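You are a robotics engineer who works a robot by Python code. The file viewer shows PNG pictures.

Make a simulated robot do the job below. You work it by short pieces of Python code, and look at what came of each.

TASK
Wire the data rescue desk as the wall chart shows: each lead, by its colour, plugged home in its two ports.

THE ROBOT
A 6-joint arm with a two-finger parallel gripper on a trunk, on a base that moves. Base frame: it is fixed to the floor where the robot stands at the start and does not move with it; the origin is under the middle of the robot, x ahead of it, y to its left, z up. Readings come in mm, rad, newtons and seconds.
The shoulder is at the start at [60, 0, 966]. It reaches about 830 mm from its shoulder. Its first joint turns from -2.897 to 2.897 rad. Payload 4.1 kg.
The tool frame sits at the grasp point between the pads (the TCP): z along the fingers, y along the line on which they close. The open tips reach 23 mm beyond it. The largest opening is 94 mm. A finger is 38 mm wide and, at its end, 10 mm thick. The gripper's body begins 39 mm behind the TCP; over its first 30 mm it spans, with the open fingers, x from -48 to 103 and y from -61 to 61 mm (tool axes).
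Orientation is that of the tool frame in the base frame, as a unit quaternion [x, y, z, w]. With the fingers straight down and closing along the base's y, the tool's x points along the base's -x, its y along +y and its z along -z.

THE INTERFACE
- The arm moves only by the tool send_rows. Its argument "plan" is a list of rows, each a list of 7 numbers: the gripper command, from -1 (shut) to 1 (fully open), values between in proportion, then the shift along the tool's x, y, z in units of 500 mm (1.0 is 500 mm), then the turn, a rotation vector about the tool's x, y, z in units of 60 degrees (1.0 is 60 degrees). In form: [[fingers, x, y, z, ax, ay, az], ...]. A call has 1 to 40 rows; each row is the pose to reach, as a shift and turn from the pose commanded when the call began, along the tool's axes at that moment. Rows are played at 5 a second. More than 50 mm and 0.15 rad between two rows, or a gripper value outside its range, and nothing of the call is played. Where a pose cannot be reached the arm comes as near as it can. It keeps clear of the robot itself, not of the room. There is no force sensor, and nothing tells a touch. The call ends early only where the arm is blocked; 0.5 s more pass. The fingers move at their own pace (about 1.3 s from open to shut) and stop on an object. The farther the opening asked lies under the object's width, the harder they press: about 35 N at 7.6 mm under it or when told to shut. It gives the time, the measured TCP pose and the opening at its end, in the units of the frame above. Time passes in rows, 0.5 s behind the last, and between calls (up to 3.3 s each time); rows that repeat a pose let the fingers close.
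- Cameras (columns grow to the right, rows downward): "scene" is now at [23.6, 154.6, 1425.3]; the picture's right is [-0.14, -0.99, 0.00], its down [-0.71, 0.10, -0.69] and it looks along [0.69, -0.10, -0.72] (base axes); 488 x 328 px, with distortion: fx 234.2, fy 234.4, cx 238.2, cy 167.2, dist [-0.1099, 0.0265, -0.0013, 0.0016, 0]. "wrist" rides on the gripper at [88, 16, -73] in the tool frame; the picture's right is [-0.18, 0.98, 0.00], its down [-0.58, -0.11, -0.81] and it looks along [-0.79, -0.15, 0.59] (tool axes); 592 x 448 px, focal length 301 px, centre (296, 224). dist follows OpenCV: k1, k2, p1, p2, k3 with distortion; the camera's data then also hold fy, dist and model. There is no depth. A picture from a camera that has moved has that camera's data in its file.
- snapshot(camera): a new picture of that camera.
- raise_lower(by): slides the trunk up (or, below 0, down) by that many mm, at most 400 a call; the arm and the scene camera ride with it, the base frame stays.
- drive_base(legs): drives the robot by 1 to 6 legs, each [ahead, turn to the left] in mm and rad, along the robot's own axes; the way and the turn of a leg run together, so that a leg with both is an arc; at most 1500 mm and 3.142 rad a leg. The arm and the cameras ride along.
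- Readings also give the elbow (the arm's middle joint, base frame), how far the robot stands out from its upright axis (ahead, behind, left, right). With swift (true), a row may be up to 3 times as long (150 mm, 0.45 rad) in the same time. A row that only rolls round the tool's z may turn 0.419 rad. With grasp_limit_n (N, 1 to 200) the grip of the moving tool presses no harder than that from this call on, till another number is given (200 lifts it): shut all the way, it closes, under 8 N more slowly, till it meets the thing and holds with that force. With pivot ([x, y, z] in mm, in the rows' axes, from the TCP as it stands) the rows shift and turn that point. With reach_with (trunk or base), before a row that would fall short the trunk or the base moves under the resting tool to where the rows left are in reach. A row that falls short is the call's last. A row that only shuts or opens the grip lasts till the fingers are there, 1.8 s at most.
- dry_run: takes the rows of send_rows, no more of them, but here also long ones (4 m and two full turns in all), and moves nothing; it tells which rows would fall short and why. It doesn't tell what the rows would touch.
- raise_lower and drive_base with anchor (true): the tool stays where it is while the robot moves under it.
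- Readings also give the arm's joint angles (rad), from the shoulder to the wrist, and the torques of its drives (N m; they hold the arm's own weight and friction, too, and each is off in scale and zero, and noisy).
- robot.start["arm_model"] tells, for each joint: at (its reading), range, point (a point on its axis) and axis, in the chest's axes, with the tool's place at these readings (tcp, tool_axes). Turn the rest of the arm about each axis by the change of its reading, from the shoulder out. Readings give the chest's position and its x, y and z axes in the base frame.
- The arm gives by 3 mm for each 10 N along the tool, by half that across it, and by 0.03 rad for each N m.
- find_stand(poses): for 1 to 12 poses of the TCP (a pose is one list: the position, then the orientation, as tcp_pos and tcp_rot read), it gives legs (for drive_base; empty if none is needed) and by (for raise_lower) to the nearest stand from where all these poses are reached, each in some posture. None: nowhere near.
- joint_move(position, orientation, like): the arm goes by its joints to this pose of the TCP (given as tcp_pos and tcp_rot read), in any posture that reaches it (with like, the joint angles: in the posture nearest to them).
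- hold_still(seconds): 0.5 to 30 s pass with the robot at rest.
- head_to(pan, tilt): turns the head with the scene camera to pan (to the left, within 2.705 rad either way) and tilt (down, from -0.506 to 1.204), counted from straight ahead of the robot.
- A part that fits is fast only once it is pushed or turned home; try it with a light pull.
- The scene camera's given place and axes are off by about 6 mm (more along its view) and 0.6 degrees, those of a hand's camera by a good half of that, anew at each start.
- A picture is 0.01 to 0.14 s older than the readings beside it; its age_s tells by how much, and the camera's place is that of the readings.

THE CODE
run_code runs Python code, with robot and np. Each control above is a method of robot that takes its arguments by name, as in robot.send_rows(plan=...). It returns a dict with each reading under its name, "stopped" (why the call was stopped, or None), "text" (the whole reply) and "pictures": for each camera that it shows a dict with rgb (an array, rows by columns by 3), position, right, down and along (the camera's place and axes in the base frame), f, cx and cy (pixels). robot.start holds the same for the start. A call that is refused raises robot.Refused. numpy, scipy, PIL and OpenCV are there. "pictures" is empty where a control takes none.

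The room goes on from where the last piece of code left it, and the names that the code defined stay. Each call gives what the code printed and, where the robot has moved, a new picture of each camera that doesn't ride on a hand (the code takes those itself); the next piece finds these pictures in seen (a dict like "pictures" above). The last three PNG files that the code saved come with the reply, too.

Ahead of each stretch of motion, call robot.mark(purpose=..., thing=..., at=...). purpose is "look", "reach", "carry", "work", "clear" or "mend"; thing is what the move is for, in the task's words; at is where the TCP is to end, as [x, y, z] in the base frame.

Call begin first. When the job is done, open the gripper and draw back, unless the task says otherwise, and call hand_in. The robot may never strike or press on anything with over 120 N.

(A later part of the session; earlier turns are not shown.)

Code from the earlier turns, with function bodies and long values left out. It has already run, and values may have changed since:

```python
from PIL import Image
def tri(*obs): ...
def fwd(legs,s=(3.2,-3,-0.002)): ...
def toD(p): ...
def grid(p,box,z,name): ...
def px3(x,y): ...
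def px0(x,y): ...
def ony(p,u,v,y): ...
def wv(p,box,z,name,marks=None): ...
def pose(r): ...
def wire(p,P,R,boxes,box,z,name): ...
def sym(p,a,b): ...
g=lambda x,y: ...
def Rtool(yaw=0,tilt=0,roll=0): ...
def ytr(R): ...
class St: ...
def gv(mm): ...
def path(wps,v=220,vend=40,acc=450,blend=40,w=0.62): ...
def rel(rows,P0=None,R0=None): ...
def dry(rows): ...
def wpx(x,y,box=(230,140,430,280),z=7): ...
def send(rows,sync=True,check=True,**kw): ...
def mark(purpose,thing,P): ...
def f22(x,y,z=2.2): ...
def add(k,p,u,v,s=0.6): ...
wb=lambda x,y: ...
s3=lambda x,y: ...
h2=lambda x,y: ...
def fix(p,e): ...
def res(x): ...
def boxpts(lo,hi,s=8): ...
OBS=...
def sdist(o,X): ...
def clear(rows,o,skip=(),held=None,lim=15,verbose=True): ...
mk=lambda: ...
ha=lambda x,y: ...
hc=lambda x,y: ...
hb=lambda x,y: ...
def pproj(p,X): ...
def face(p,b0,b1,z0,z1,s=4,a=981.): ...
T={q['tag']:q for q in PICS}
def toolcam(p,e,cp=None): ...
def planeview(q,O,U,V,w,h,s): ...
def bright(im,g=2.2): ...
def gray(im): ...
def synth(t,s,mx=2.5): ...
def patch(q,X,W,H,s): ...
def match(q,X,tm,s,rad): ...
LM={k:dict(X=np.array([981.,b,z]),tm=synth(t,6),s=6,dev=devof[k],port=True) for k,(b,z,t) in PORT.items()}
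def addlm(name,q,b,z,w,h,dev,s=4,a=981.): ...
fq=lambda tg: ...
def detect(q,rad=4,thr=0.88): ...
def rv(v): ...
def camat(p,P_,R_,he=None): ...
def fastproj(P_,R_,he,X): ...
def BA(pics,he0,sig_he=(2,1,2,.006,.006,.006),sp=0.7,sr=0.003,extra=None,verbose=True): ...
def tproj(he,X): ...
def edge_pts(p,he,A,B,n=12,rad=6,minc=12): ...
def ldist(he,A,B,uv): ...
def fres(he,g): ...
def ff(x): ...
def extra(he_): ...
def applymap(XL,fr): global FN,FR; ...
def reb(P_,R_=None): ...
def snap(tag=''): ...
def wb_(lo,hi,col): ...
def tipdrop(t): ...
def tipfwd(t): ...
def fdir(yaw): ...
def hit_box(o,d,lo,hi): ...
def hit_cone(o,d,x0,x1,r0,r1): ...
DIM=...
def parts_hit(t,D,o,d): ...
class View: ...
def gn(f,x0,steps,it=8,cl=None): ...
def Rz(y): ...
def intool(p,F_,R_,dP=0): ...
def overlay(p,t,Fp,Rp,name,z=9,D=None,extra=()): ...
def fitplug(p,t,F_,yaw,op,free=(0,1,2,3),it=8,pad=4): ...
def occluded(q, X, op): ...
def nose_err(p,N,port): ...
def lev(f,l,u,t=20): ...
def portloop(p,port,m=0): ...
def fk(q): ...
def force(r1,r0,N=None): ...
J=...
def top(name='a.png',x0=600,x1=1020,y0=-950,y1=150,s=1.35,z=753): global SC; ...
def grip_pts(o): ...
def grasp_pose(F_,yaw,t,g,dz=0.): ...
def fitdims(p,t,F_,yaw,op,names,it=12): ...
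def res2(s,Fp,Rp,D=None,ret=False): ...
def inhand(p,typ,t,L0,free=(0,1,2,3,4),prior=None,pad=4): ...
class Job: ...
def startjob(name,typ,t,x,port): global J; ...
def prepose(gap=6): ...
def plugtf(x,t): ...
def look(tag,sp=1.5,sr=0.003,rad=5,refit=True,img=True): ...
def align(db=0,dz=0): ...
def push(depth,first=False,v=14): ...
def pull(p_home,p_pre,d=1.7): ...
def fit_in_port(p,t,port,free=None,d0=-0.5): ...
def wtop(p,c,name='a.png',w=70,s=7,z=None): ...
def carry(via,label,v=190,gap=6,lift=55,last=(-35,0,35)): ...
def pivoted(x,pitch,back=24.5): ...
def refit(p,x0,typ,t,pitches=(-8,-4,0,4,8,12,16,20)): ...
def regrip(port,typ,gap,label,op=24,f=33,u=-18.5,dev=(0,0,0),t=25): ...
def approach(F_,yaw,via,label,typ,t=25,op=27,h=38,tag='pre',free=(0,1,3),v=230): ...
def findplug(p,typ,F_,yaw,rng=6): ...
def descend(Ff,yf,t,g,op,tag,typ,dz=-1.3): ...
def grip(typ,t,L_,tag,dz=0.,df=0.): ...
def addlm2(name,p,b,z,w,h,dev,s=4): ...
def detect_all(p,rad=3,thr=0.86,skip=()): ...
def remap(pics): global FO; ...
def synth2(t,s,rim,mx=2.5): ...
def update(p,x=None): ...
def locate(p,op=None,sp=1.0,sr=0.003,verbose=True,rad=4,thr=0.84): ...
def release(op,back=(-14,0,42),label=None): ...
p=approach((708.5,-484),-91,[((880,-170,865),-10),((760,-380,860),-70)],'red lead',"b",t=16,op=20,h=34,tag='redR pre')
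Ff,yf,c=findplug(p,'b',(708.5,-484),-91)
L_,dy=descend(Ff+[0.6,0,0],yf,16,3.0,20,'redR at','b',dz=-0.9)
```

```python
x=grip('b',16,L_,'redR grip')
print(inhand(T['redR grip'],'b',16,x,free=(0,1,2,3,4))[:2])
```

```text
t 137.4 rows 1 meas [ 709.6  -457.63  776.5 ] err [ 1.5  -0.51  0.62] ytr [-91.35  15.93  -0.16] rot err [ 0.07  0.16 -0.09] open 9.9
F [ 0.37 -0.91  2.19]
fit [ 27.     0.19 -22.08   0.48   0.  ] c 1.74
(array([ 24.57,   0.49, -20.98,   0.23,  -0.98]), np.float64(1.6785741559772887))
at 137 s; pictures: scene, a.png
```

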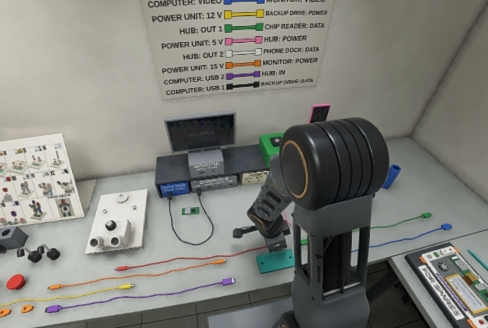

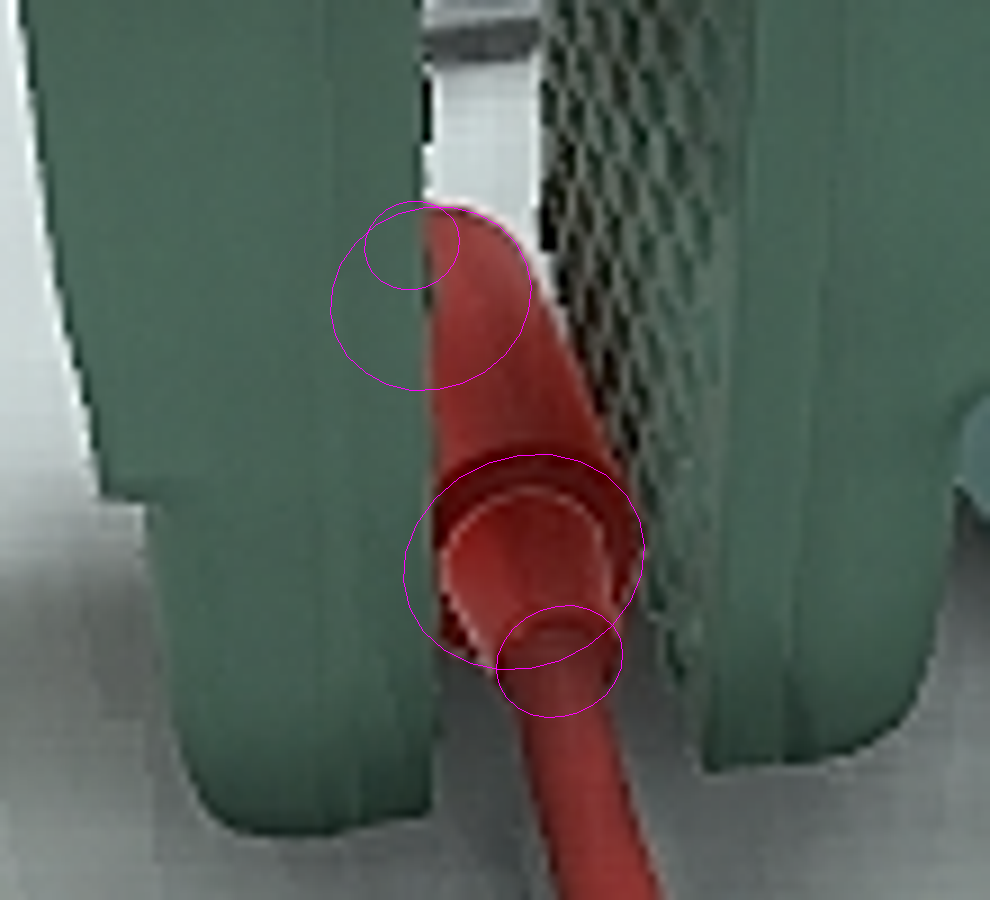

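```python
startjob('red','b',16,[27.3,0.1,-22.08,0.3,0],'19V')
p=carry([((800,-490,850),-35)],'red lead to POWER UNIT 19 V',lift=55)
```

```text
near: {('fing', 'teal'): (-0.0, 1), ('fing', 'table'): (4.2, 1), ('bump', 'rack'): (11.5, 18), ('bump', 'chipr'): (8.1, 18)}
Traceback (most recent call last):
  File "code104", line 2, in <module>
    p=carry([((800,-490,850),-35)],'red lead to POWER UNIT 19 V',lift=55)
  File "code70", line 8, in carry
    if bad: raise RuntimeError(bad)
            ^^^^^^^^^^^^^^^^^^^^^^^
RuntimeError: {('fing', 'teal'): (-0.0, 1)}
at 137 s; pictures: none, as the robot has not moved
```

```python
OBS['teal']=('box',(630,-503,750),(685,-385,761))
p=carry([((800,-490,850),-35)],'red lead to POWER UNIT 19 V',lift=55)
```

```text
near: {('fing', 'teal'): (6.8, 1), ('fing', 'table'): (4.2, 1), ('bump', 'rack'): (11.5, 18), ('bump', 'chipr'): (8.1, 18)}
t 141.4 rows 18 meas [ 935.55 -476.26  792.7 ] err [-1.37 -0.24  0.76] ytr [-0.09 15.95 -0.08] rot err [-0.08  0.05 -0.09] open 10.0
located 19V pre 9 rms 0.11 dev [-1.37 -0.45  0.51] [-0.11 -0.07  0.03]
in hand [ 27.3    0.04 -21.77  -0.14   0.13] c 0.93
nose-port [-7.05 -0.74 -0.25] +- [0.09 0.05 0.05] body gap 14.15 ytr [ 0.03 16.07 -0.11]
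at 141 s; pictures: scene, a.png, b.png
```

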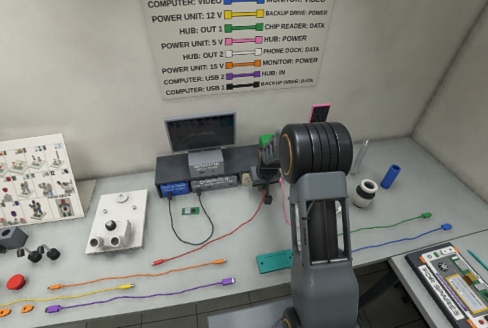

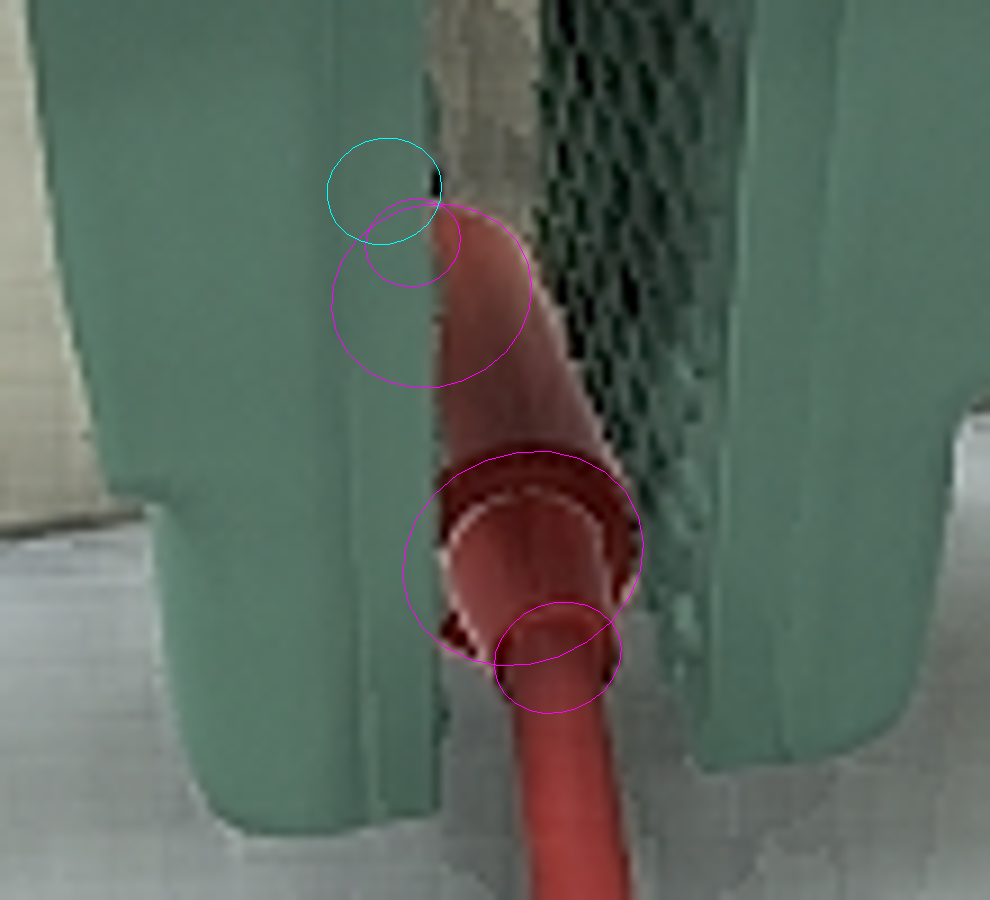

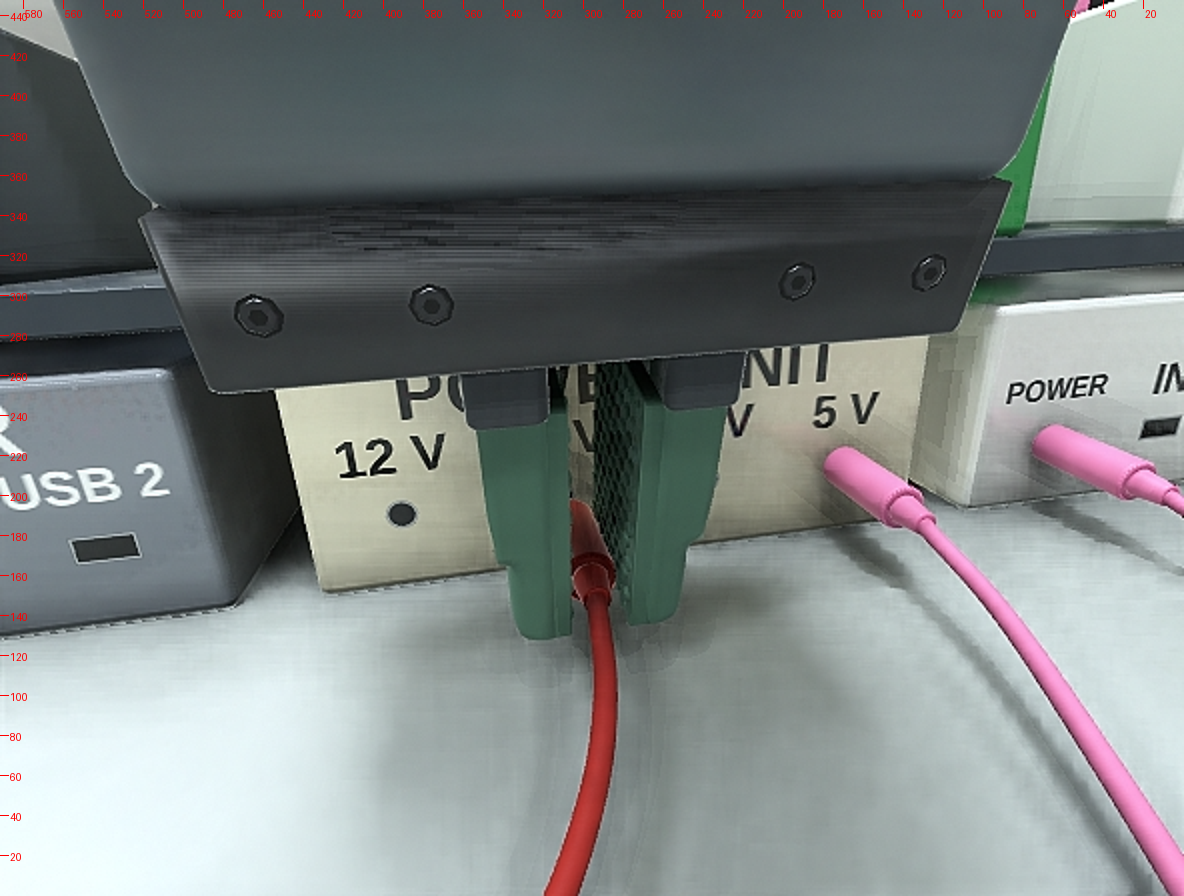

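```python
update(p,[27.3,0.05,-21.85,0,0]); align(); push(8,True); p1=look('19V in1',sp=4,sr=0.006,rad=5)
```

```text
nose-port [-7.05 -0.82 -0.02] [0.09 0.05 0.05]
t 143.0 rows 6 meas [ 949.39 -474.44  793.3 ] err [-2.59  0.75  1.33] ytr [-0.22 15.47 -0.1 ] rot err [-0.1   0.53 -0.23] open 10.0
cmd depth 8 F [ 9.12  0.95 -2.05]
located 19V in1 11 rms 0.13 dev [-3.24 -0.24  0.99] [-0.09  0.43 -0.12]
in hand [ 27.3   -0.27 -21.52  -0.57   1.29] c 0.86
nose-port [5.95 0.13 0.18] +- [0.09 0.05 0.05] body gap 1.15 ytr [-0.12 15.57 -0.09]
at 143 s; pictures: scene, b.png, a.png
```

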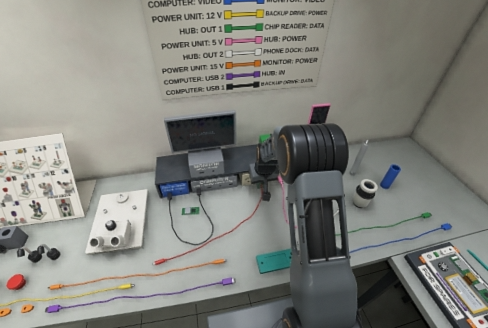

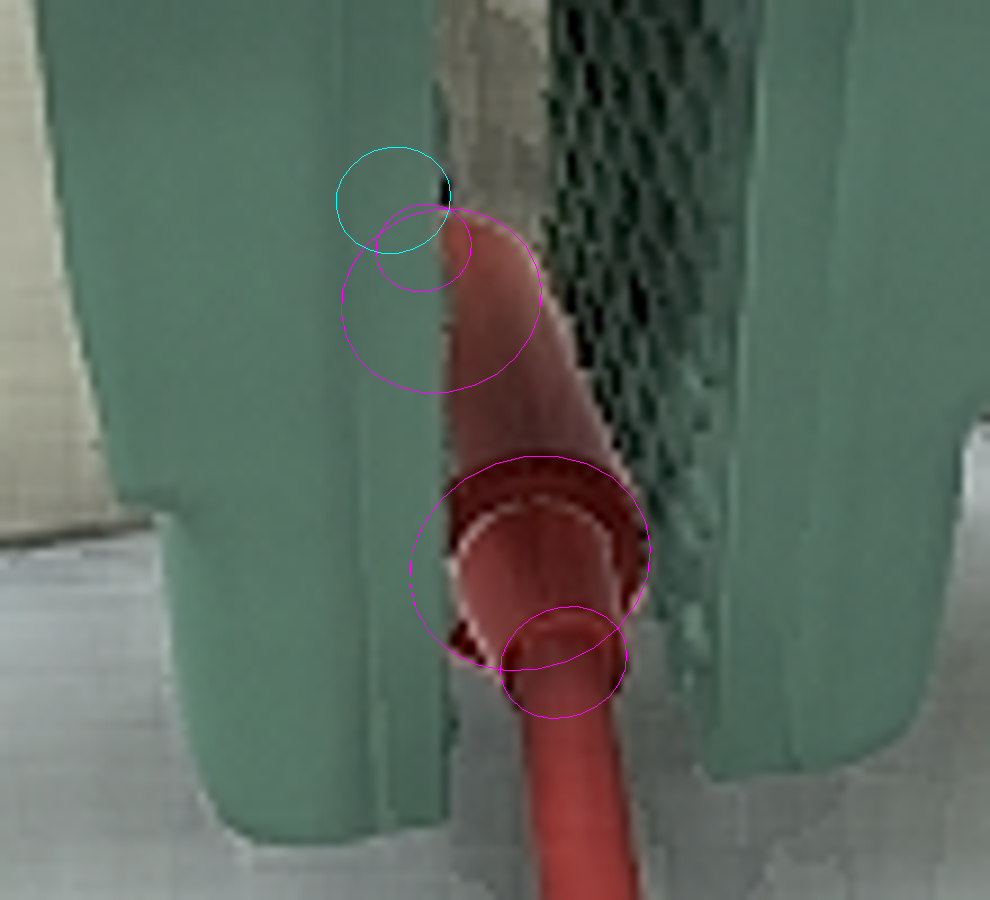

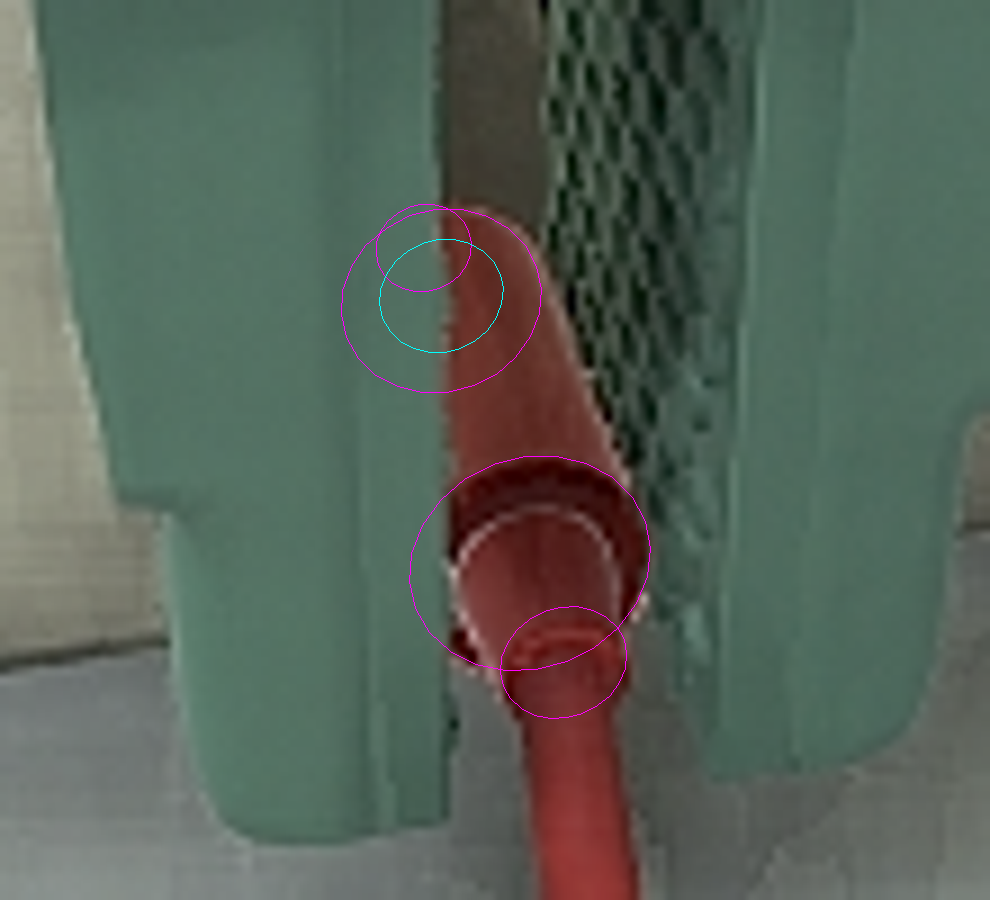

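```python
push(15.5); p2=look('19V in2',sp=8,sr=0.008,rad=5)
```

```text
t 143.8 rows 3 meas [ 950.1  -476.06  792.7 ] err [-9.37 -0.87  0.73] ytr [-0.11 14.45  0.05] rot err [ 0.06  1.55 -0.11] open 10.0
cmd depth 15.5 F [26.02  1.82 -4.09]
located 19V in2 11 rms 0.15 dev [-9.91 -0.2   1.21] [-0.03  1.38 -0.17]
in hand [ 27.3   -0.33 -21.5   -0.57   1.72] c 0.76
nose-port [ 6.41  0.16 -0.15] +- [0.1  0.05 0.05] body gap 0.69 ytr [-0.17 14.62 -0.03]
at 144 s; pictures: scene, a.png
```

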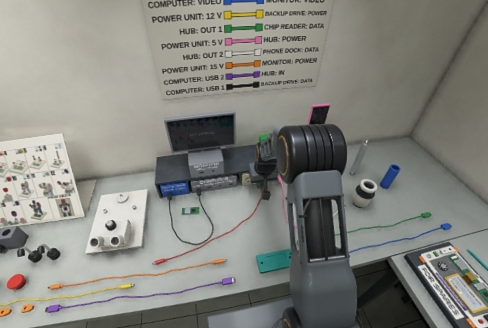

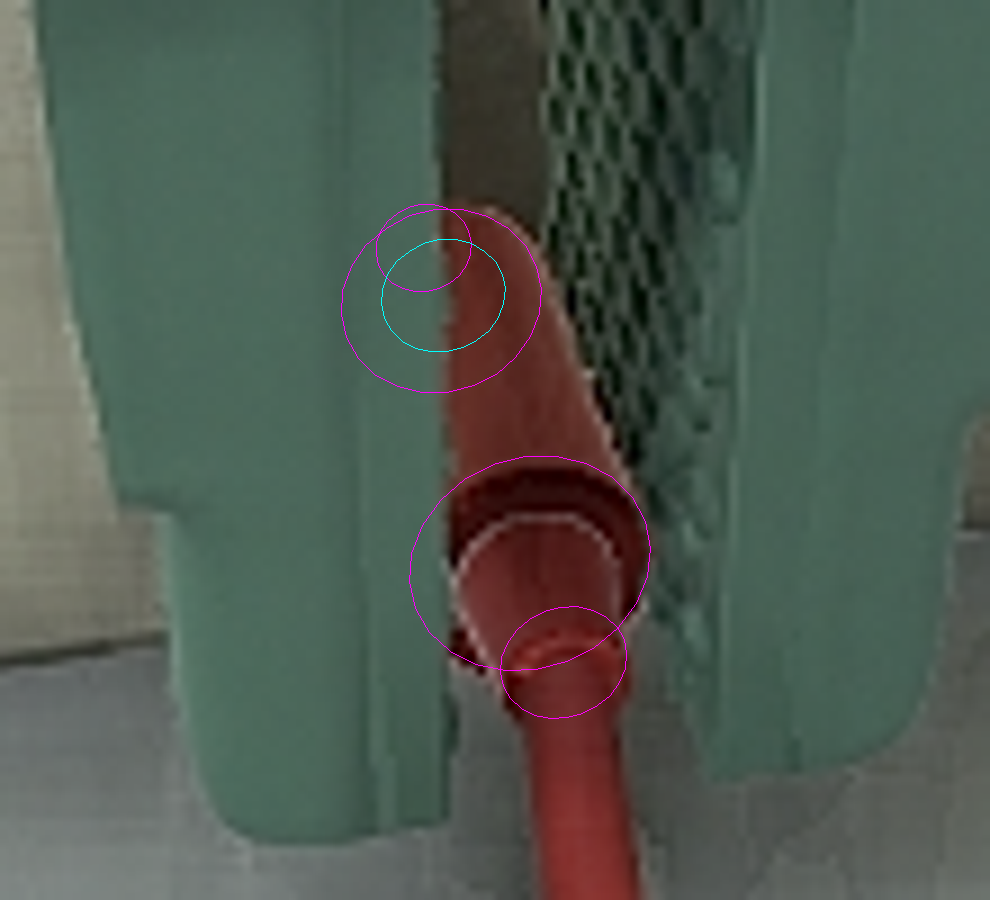

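```python
Fp,mv=pull(p2,J.pre,d=2.0)
```

```text
t 144.6 rows 2 meas [ 950.26 -475.9   792.5 ] err [ 1.32 -0.72  0.53] ytr [-0.31 15.84 -0.03] rot err [-0.03  0.16 -0.31] open 10.0
located 19V pull 9 rms 0.11 dev [ 0.16 -0.22  0.4 ] [-0.13 -0.14 -0.12]
pull F [-0.88  0.61  3.33] moved back 0.46
at 145 s; pictures: scene
```

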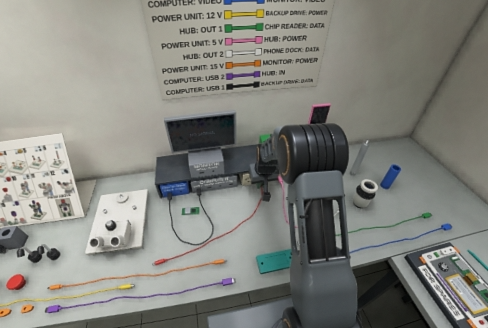

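```python
p=release(22); wv(p,(200,40,420,260),5,'b.png'); top('c.png',600,1020,-620,260,1.5)
```

```text
t 145.4 rows 1 meas [ 949.67 -474.86  793.9 ] err [0.73 0.33 1.93] ytr [-0.31 15.84 -0.03] rot err [-0.03  0.16 -0.31] open 21.9
t 146.4 rows 3 meas [ 934.96 -475.84  834.6 ] err [ 0.02 -0.65  0.63] ytr [-0.31 15.84 -0.03] rot err [-0.03  0.16 -0.31] open 21.9
located 19V out 12 rms 0.13 dev [-1.23  0.31  1.12] [-0.11 -0.03 -0.08]
seat ('gap 0.02 lat -0.15', 'yaw -0.5 pitch 3.2', 'c 0.68')
at 146 s; pictures: scene, a.png, b.png, c.png
```

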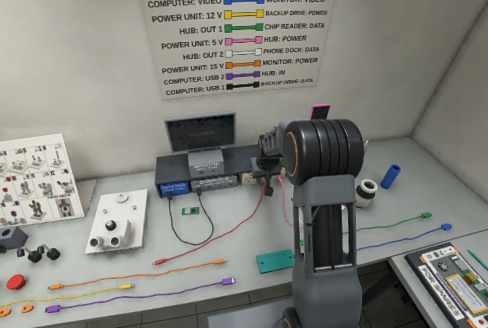

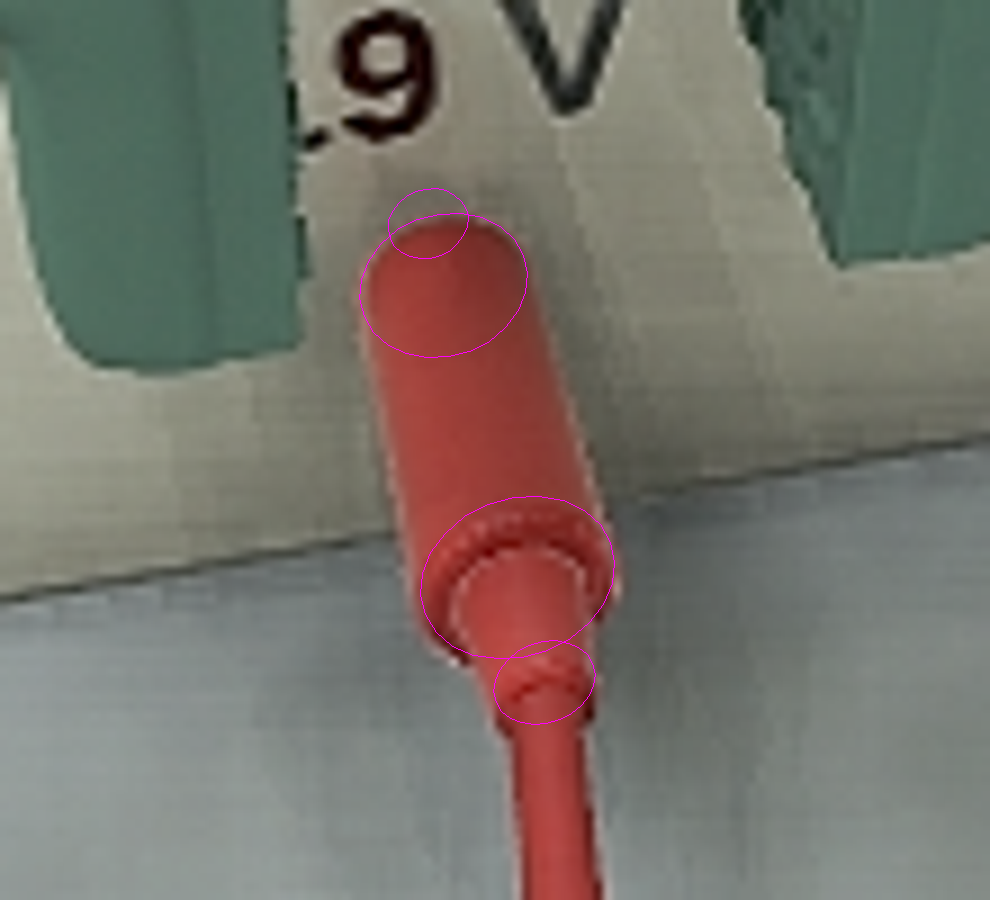

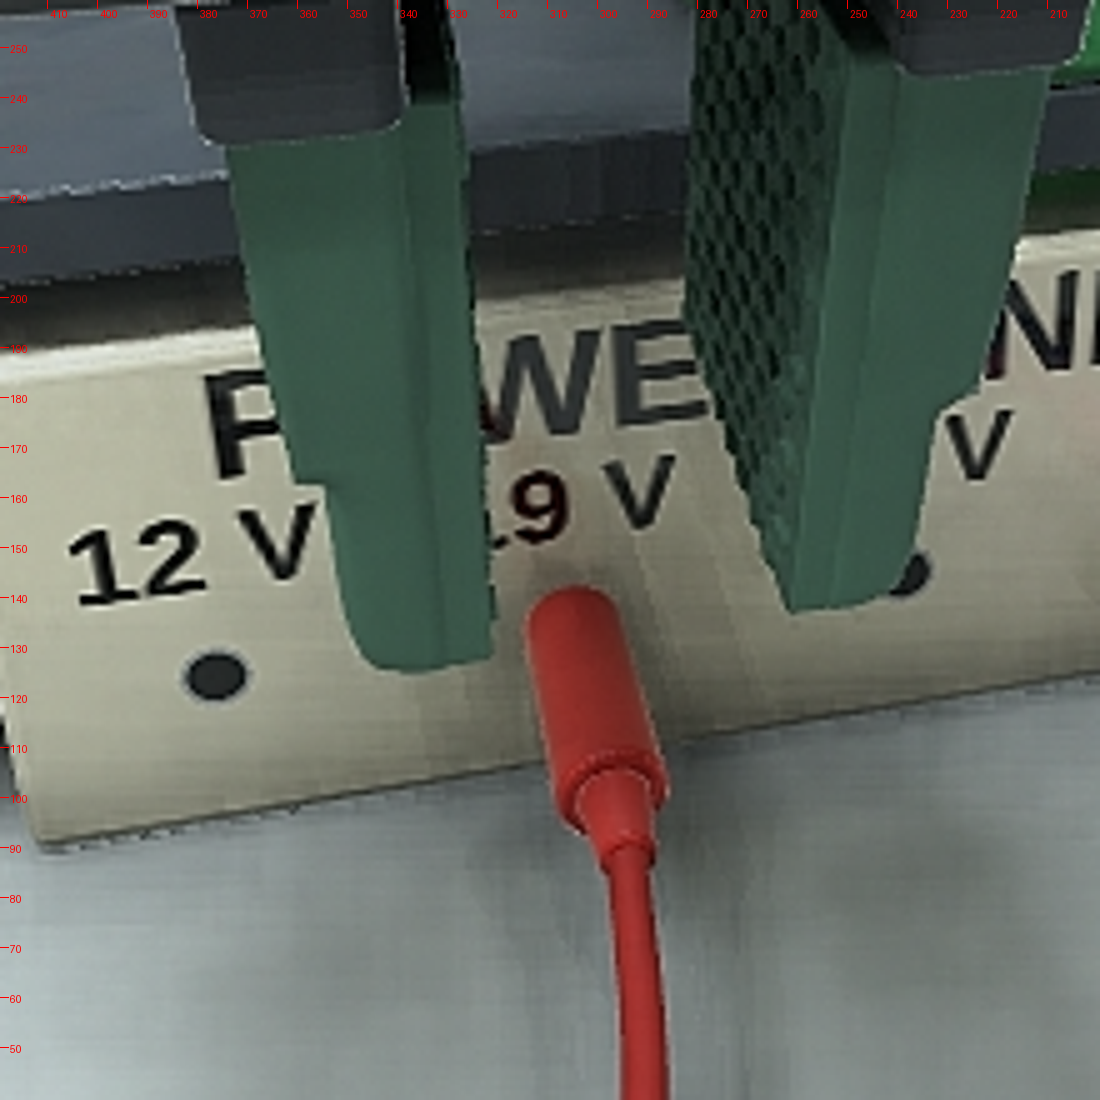

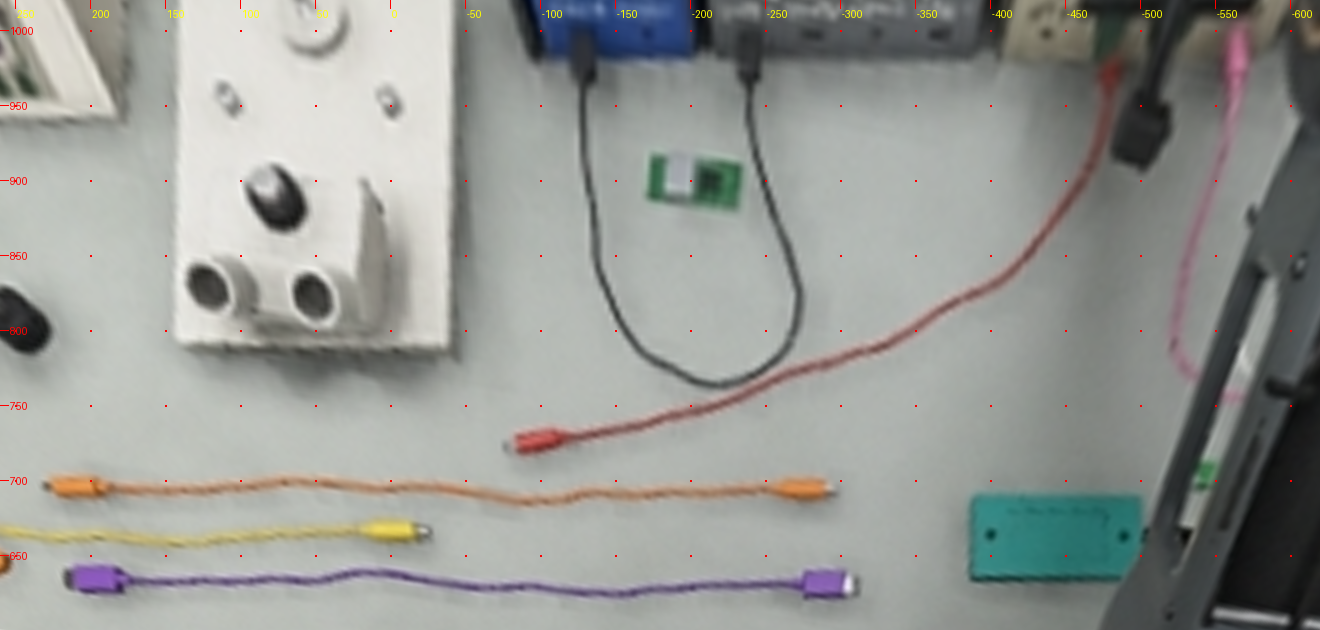

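```python
p=approach((720.5,-83),99,[((880,-440,860),10),((770,-200,860),75)],'red lead',"b",t=25,op=24,h=36,tag='redL pre')
Ff,yf,c=findplug(p,'b',(720.5,-83),99)
```

```text
near: {('bump', 'chipr'): (14.5, 1)}
t 150.2 rows 17 meas [ 726.44 -109.72  815.2 ] err [1.5  1.33 0.98] ytr [98.66 25.13 -0.03] rot err [ 0.13 -0.01 -0.34] open 23.8
plug [717.44 -88.54 755.15] yaw 100.3 cost 0.69
at 150 s; pictures: scene, c.png, a.png, b.png
```

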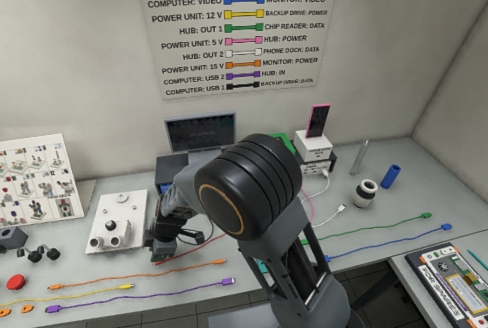

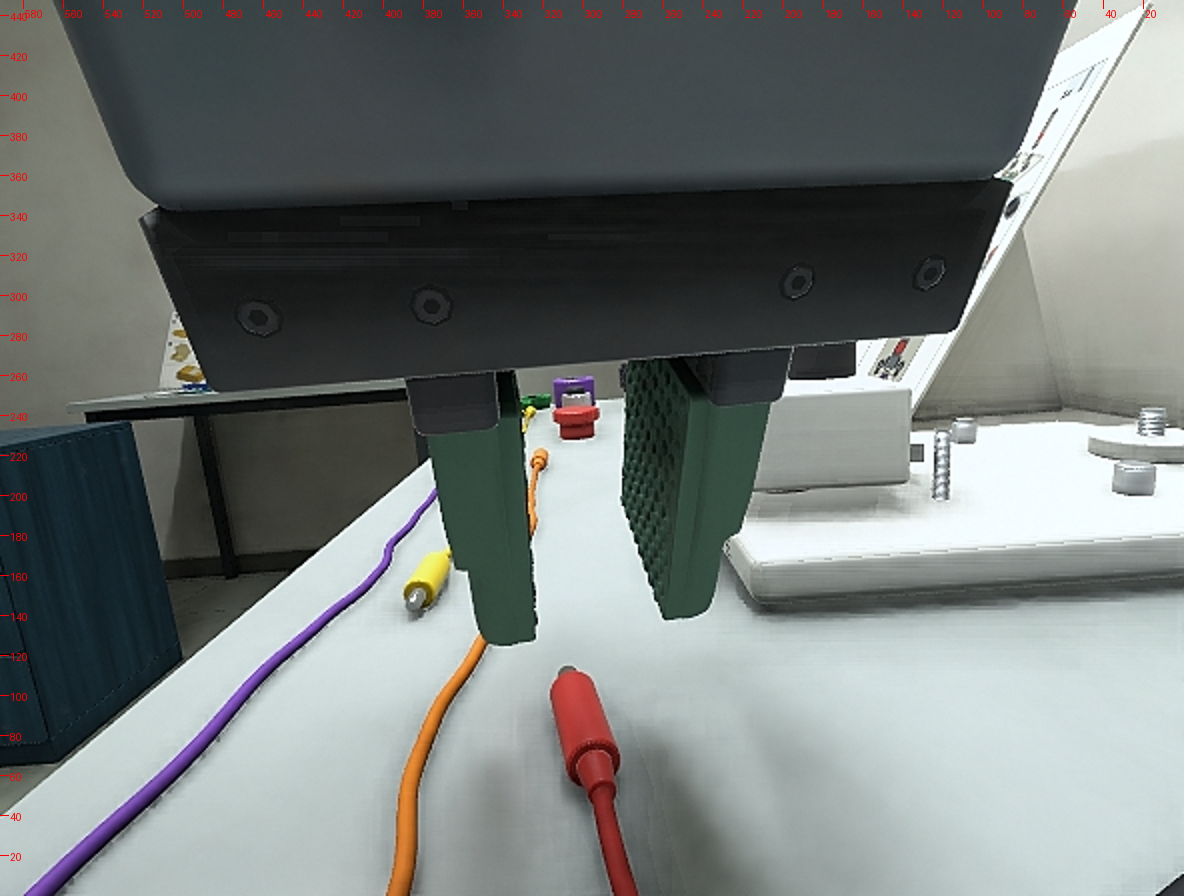

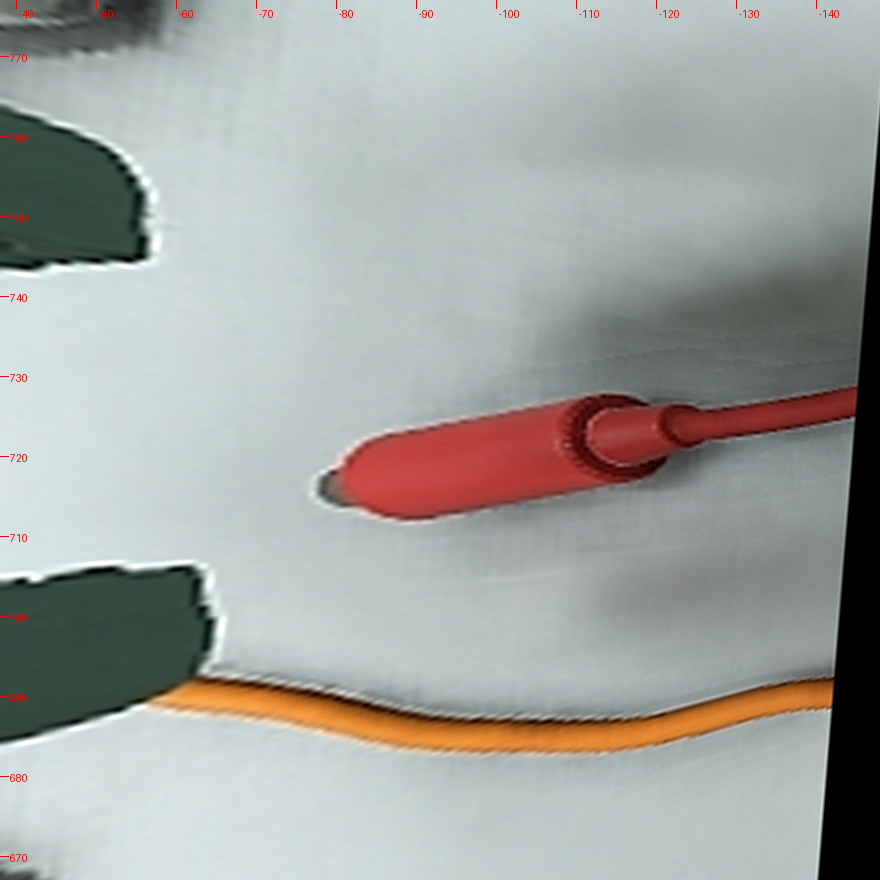

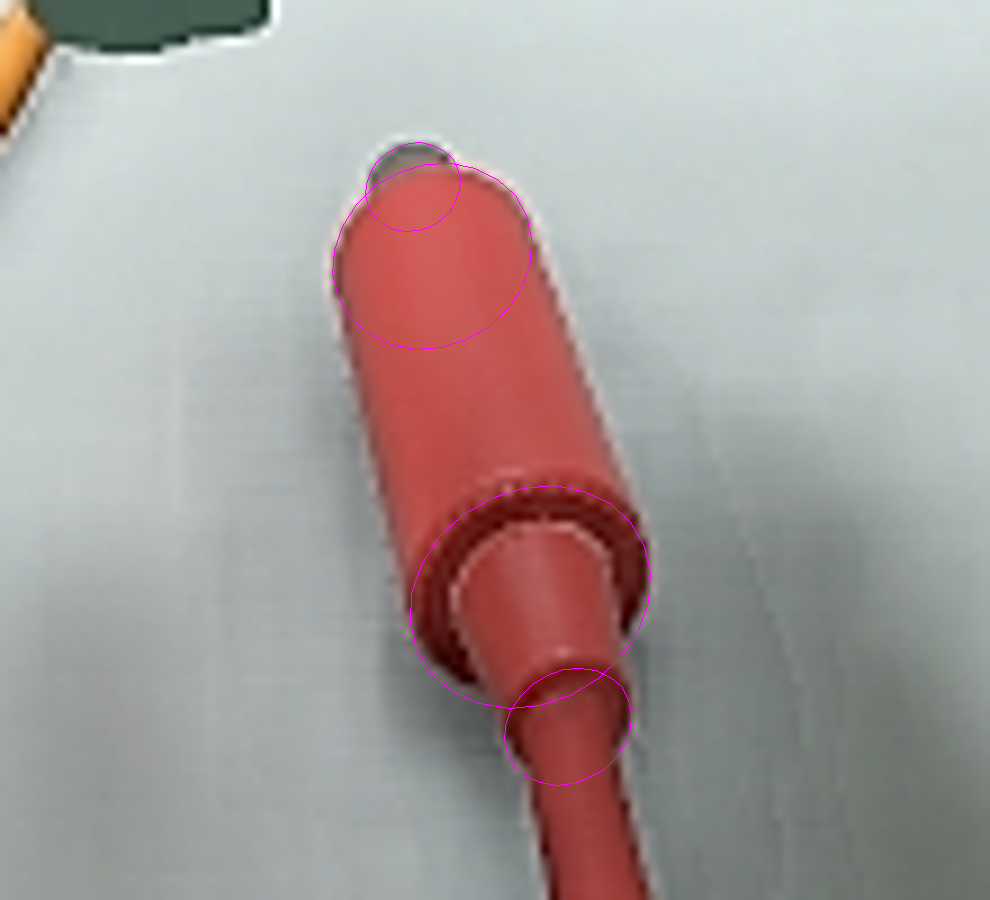

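```python
L_,dy=descend(Ff,yf,25,2.6,24,'redL at','b',dz=-1.3)
```

```text
t 151.0 rows 3 meas [ 724.06 -115.45  778.7 ] err [1.42 1.61 1.78] ytr [99.86 25.12 -0.03] rot err [ 0.13 -0.01 -0.45] open 23.9
F [-0.02  0.88 -1.84]
in hand by size [ 29.41   0.38 -22.97] by touch [ 30.95   0.21 -23.52] g 4.56 dyaw -0.39 cost 0.80
at 151 s; pictures: scene, a.png
```

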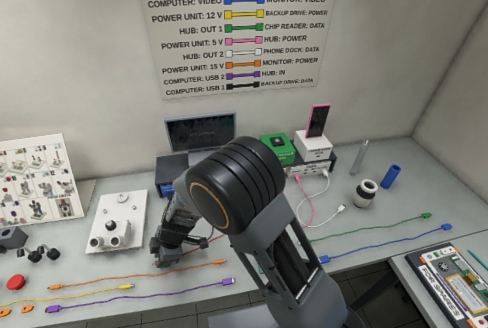

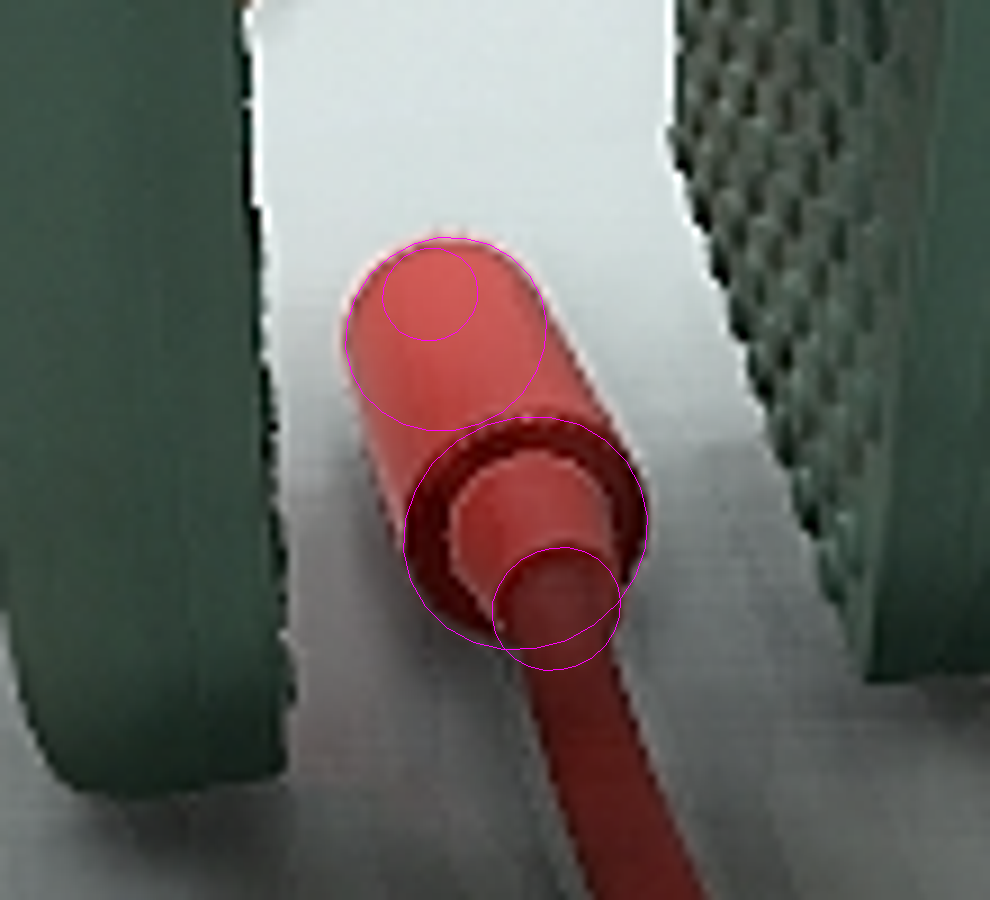

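```python
x=grip('b',25,L_,'redL grip',dz=-0.3,df=1.4)
```

```text
t 151.8 rows 1 meas [ 723.33 -115.73  779.4 ] err [ 1.15 -0.01  2.78] ytr [100.    25.02  -0.13] rot err [ 0.04 -0.12 -0.31] open 10.1
F [-0.55 -1.01  0.47]
fit [ 31.49  -0.81 -23.52  -1.36   0.  ] c 1.69
at 152 s; pictures: scene, a.png
```

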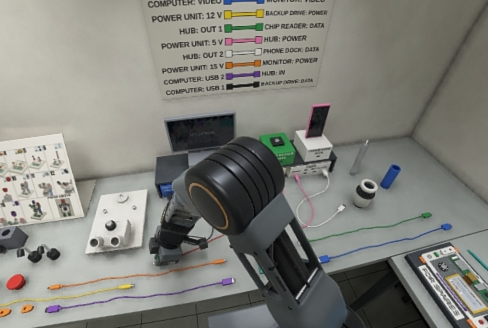

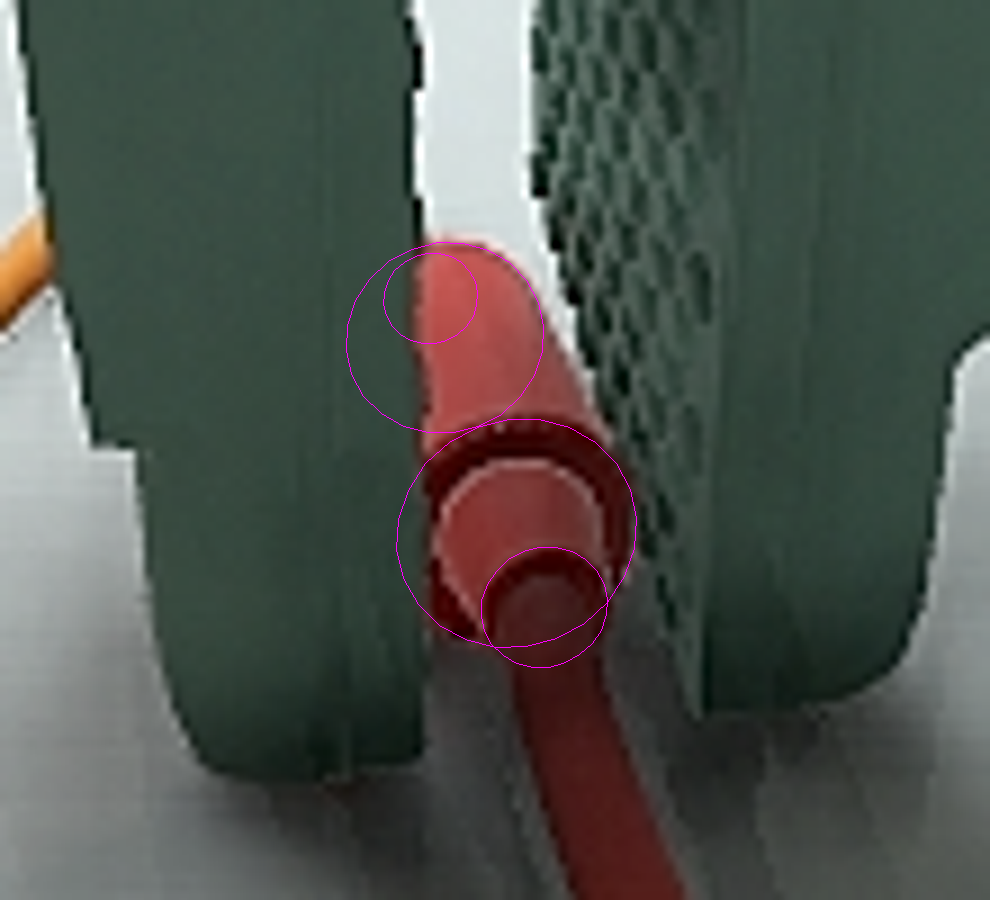

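```python
ims=[]
for k in ['pinkL grip','pinkR grip','redL at','redL grip']:
    p_=T[k]; a=inhand(p_,'b',25,[29.5,-0.1,-23.52],free=(0,1,3))[:2]; b=inhand(p_,'b',25,[29.5,-0.1,-23.52],free=(0,1,2,3))[:2]
    print(k,a,b,p_['r']['opening'],pose(p_['r'])[0]-p_['Pc'])
    wv(p_,(270,150,335,235),9,'t.png'); ims.append(Image.open('t.png').copy())
W=Image.new('RGB',(ims[0].width*2,ims[0].height*2))
for i,im in enumerate(ims): W.paste(im,((i%2)*im.width,(i//2)*im.height))
W.save('t.png')
```

```text
pinkL grip (array([ 28.31,  -0.23, -23.52,  -0.58,   0.  ]), np.float64(1.8370735680989512)) (array([ 26.11,   0.19, -22.57,  -0.38,   0.  ]), np.float64(1.8136132327045595)) 9.8 [2.08 0.3  1.88]
pinkR grip (array([ 29.12,  -0.05, -23.52,  -0.04,   0.  ]), np.float64(0.903352859668109)) (array([ 27.21,   0.34, -22.72,   0.25,   0.  ]), np.float64(0.8976108015750371)) 10.4 [2.21 2.01 0.98]
redL at (array([ 30.88,   0.25, -23.52,  -0.25,   0.  ]), np.float64(0.8495643824557766)) (array([ 29.12,   0.42, -22.88,  -0.4 ,   0.  ]), np.float64(0.8207842027885207)) 23.9 [1.42 1.61 1.78]
redL grip (array([ 31.49,  -0.8 , -23.52,  -1.34,   0.  ]), np.float64(1.6903584927614999)) (array([ 28.37,  -0.22, -22.25,  -1.07,   0.  ]), np.float64(1.6415949984564422)) 10.1 [ 1.15 -0.01  2.78]
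at 152 s; pictures: t.png
```

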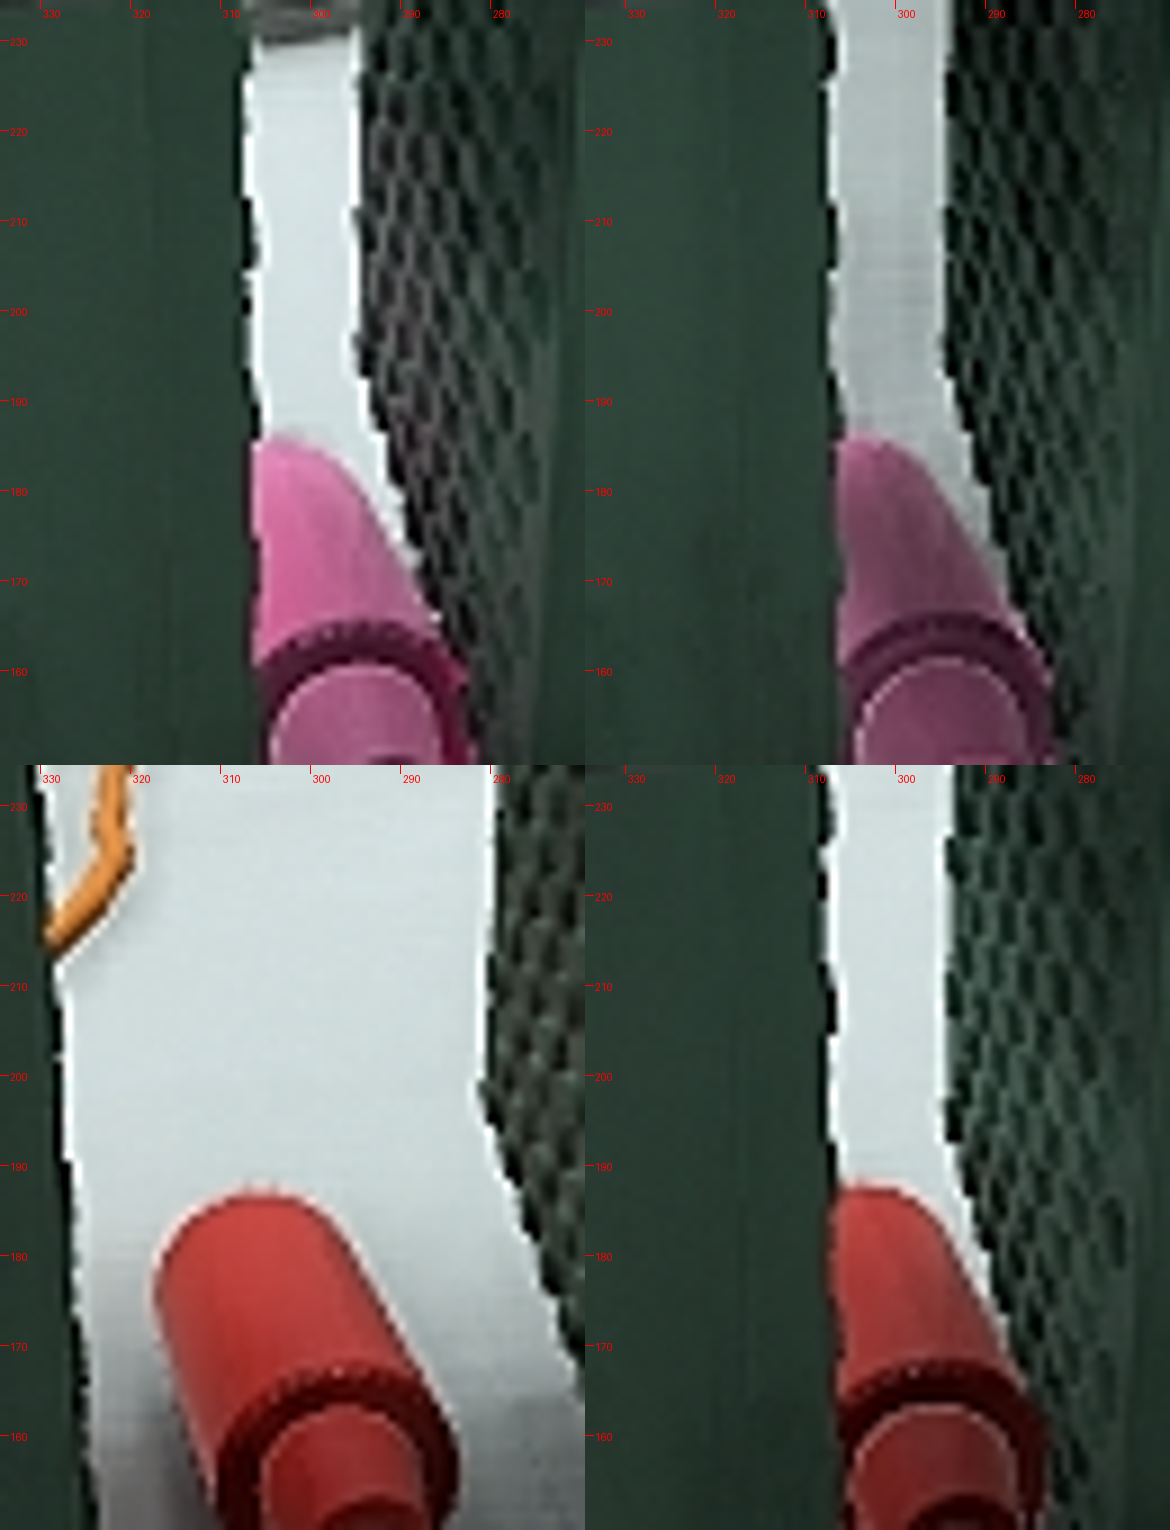

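```python
startjob('red','b',25,[30.2,-0.3,-23.1,-0.8,0],'cpow')
p=carry([((765,-260,806),60),((850,-325,806),12)],'red lead to COMPUTER POWER',lift=26,last=(-35,0,10),v=160)
```

```text
near: {('fing', 'table'): (3.3, 1)}
t 155.9 rows 18 meas [ 935.72 -325.79  795.4 ] err [ 1.72 -0.96  2.42] ytr [-0.15 24.82  0.11] rot err [ 0.11  0.18 -0.15] open 10.1
located cpow pre 16 rms 0.12 dev [-0.53 -0.33  0.8 ] [ 0.11  0.02 -0.04]
in hand [ 30.2   -0.08 -22.52  -0.37   1.07] c 0.90
nose-port [-6.24 -0.71 -0.01] +- [0.1  0.05 0.04] body gap 13.34 ytr [-0.04 24.98  0.11]
at 156 s; pictures: scene, a.png, b.png
```

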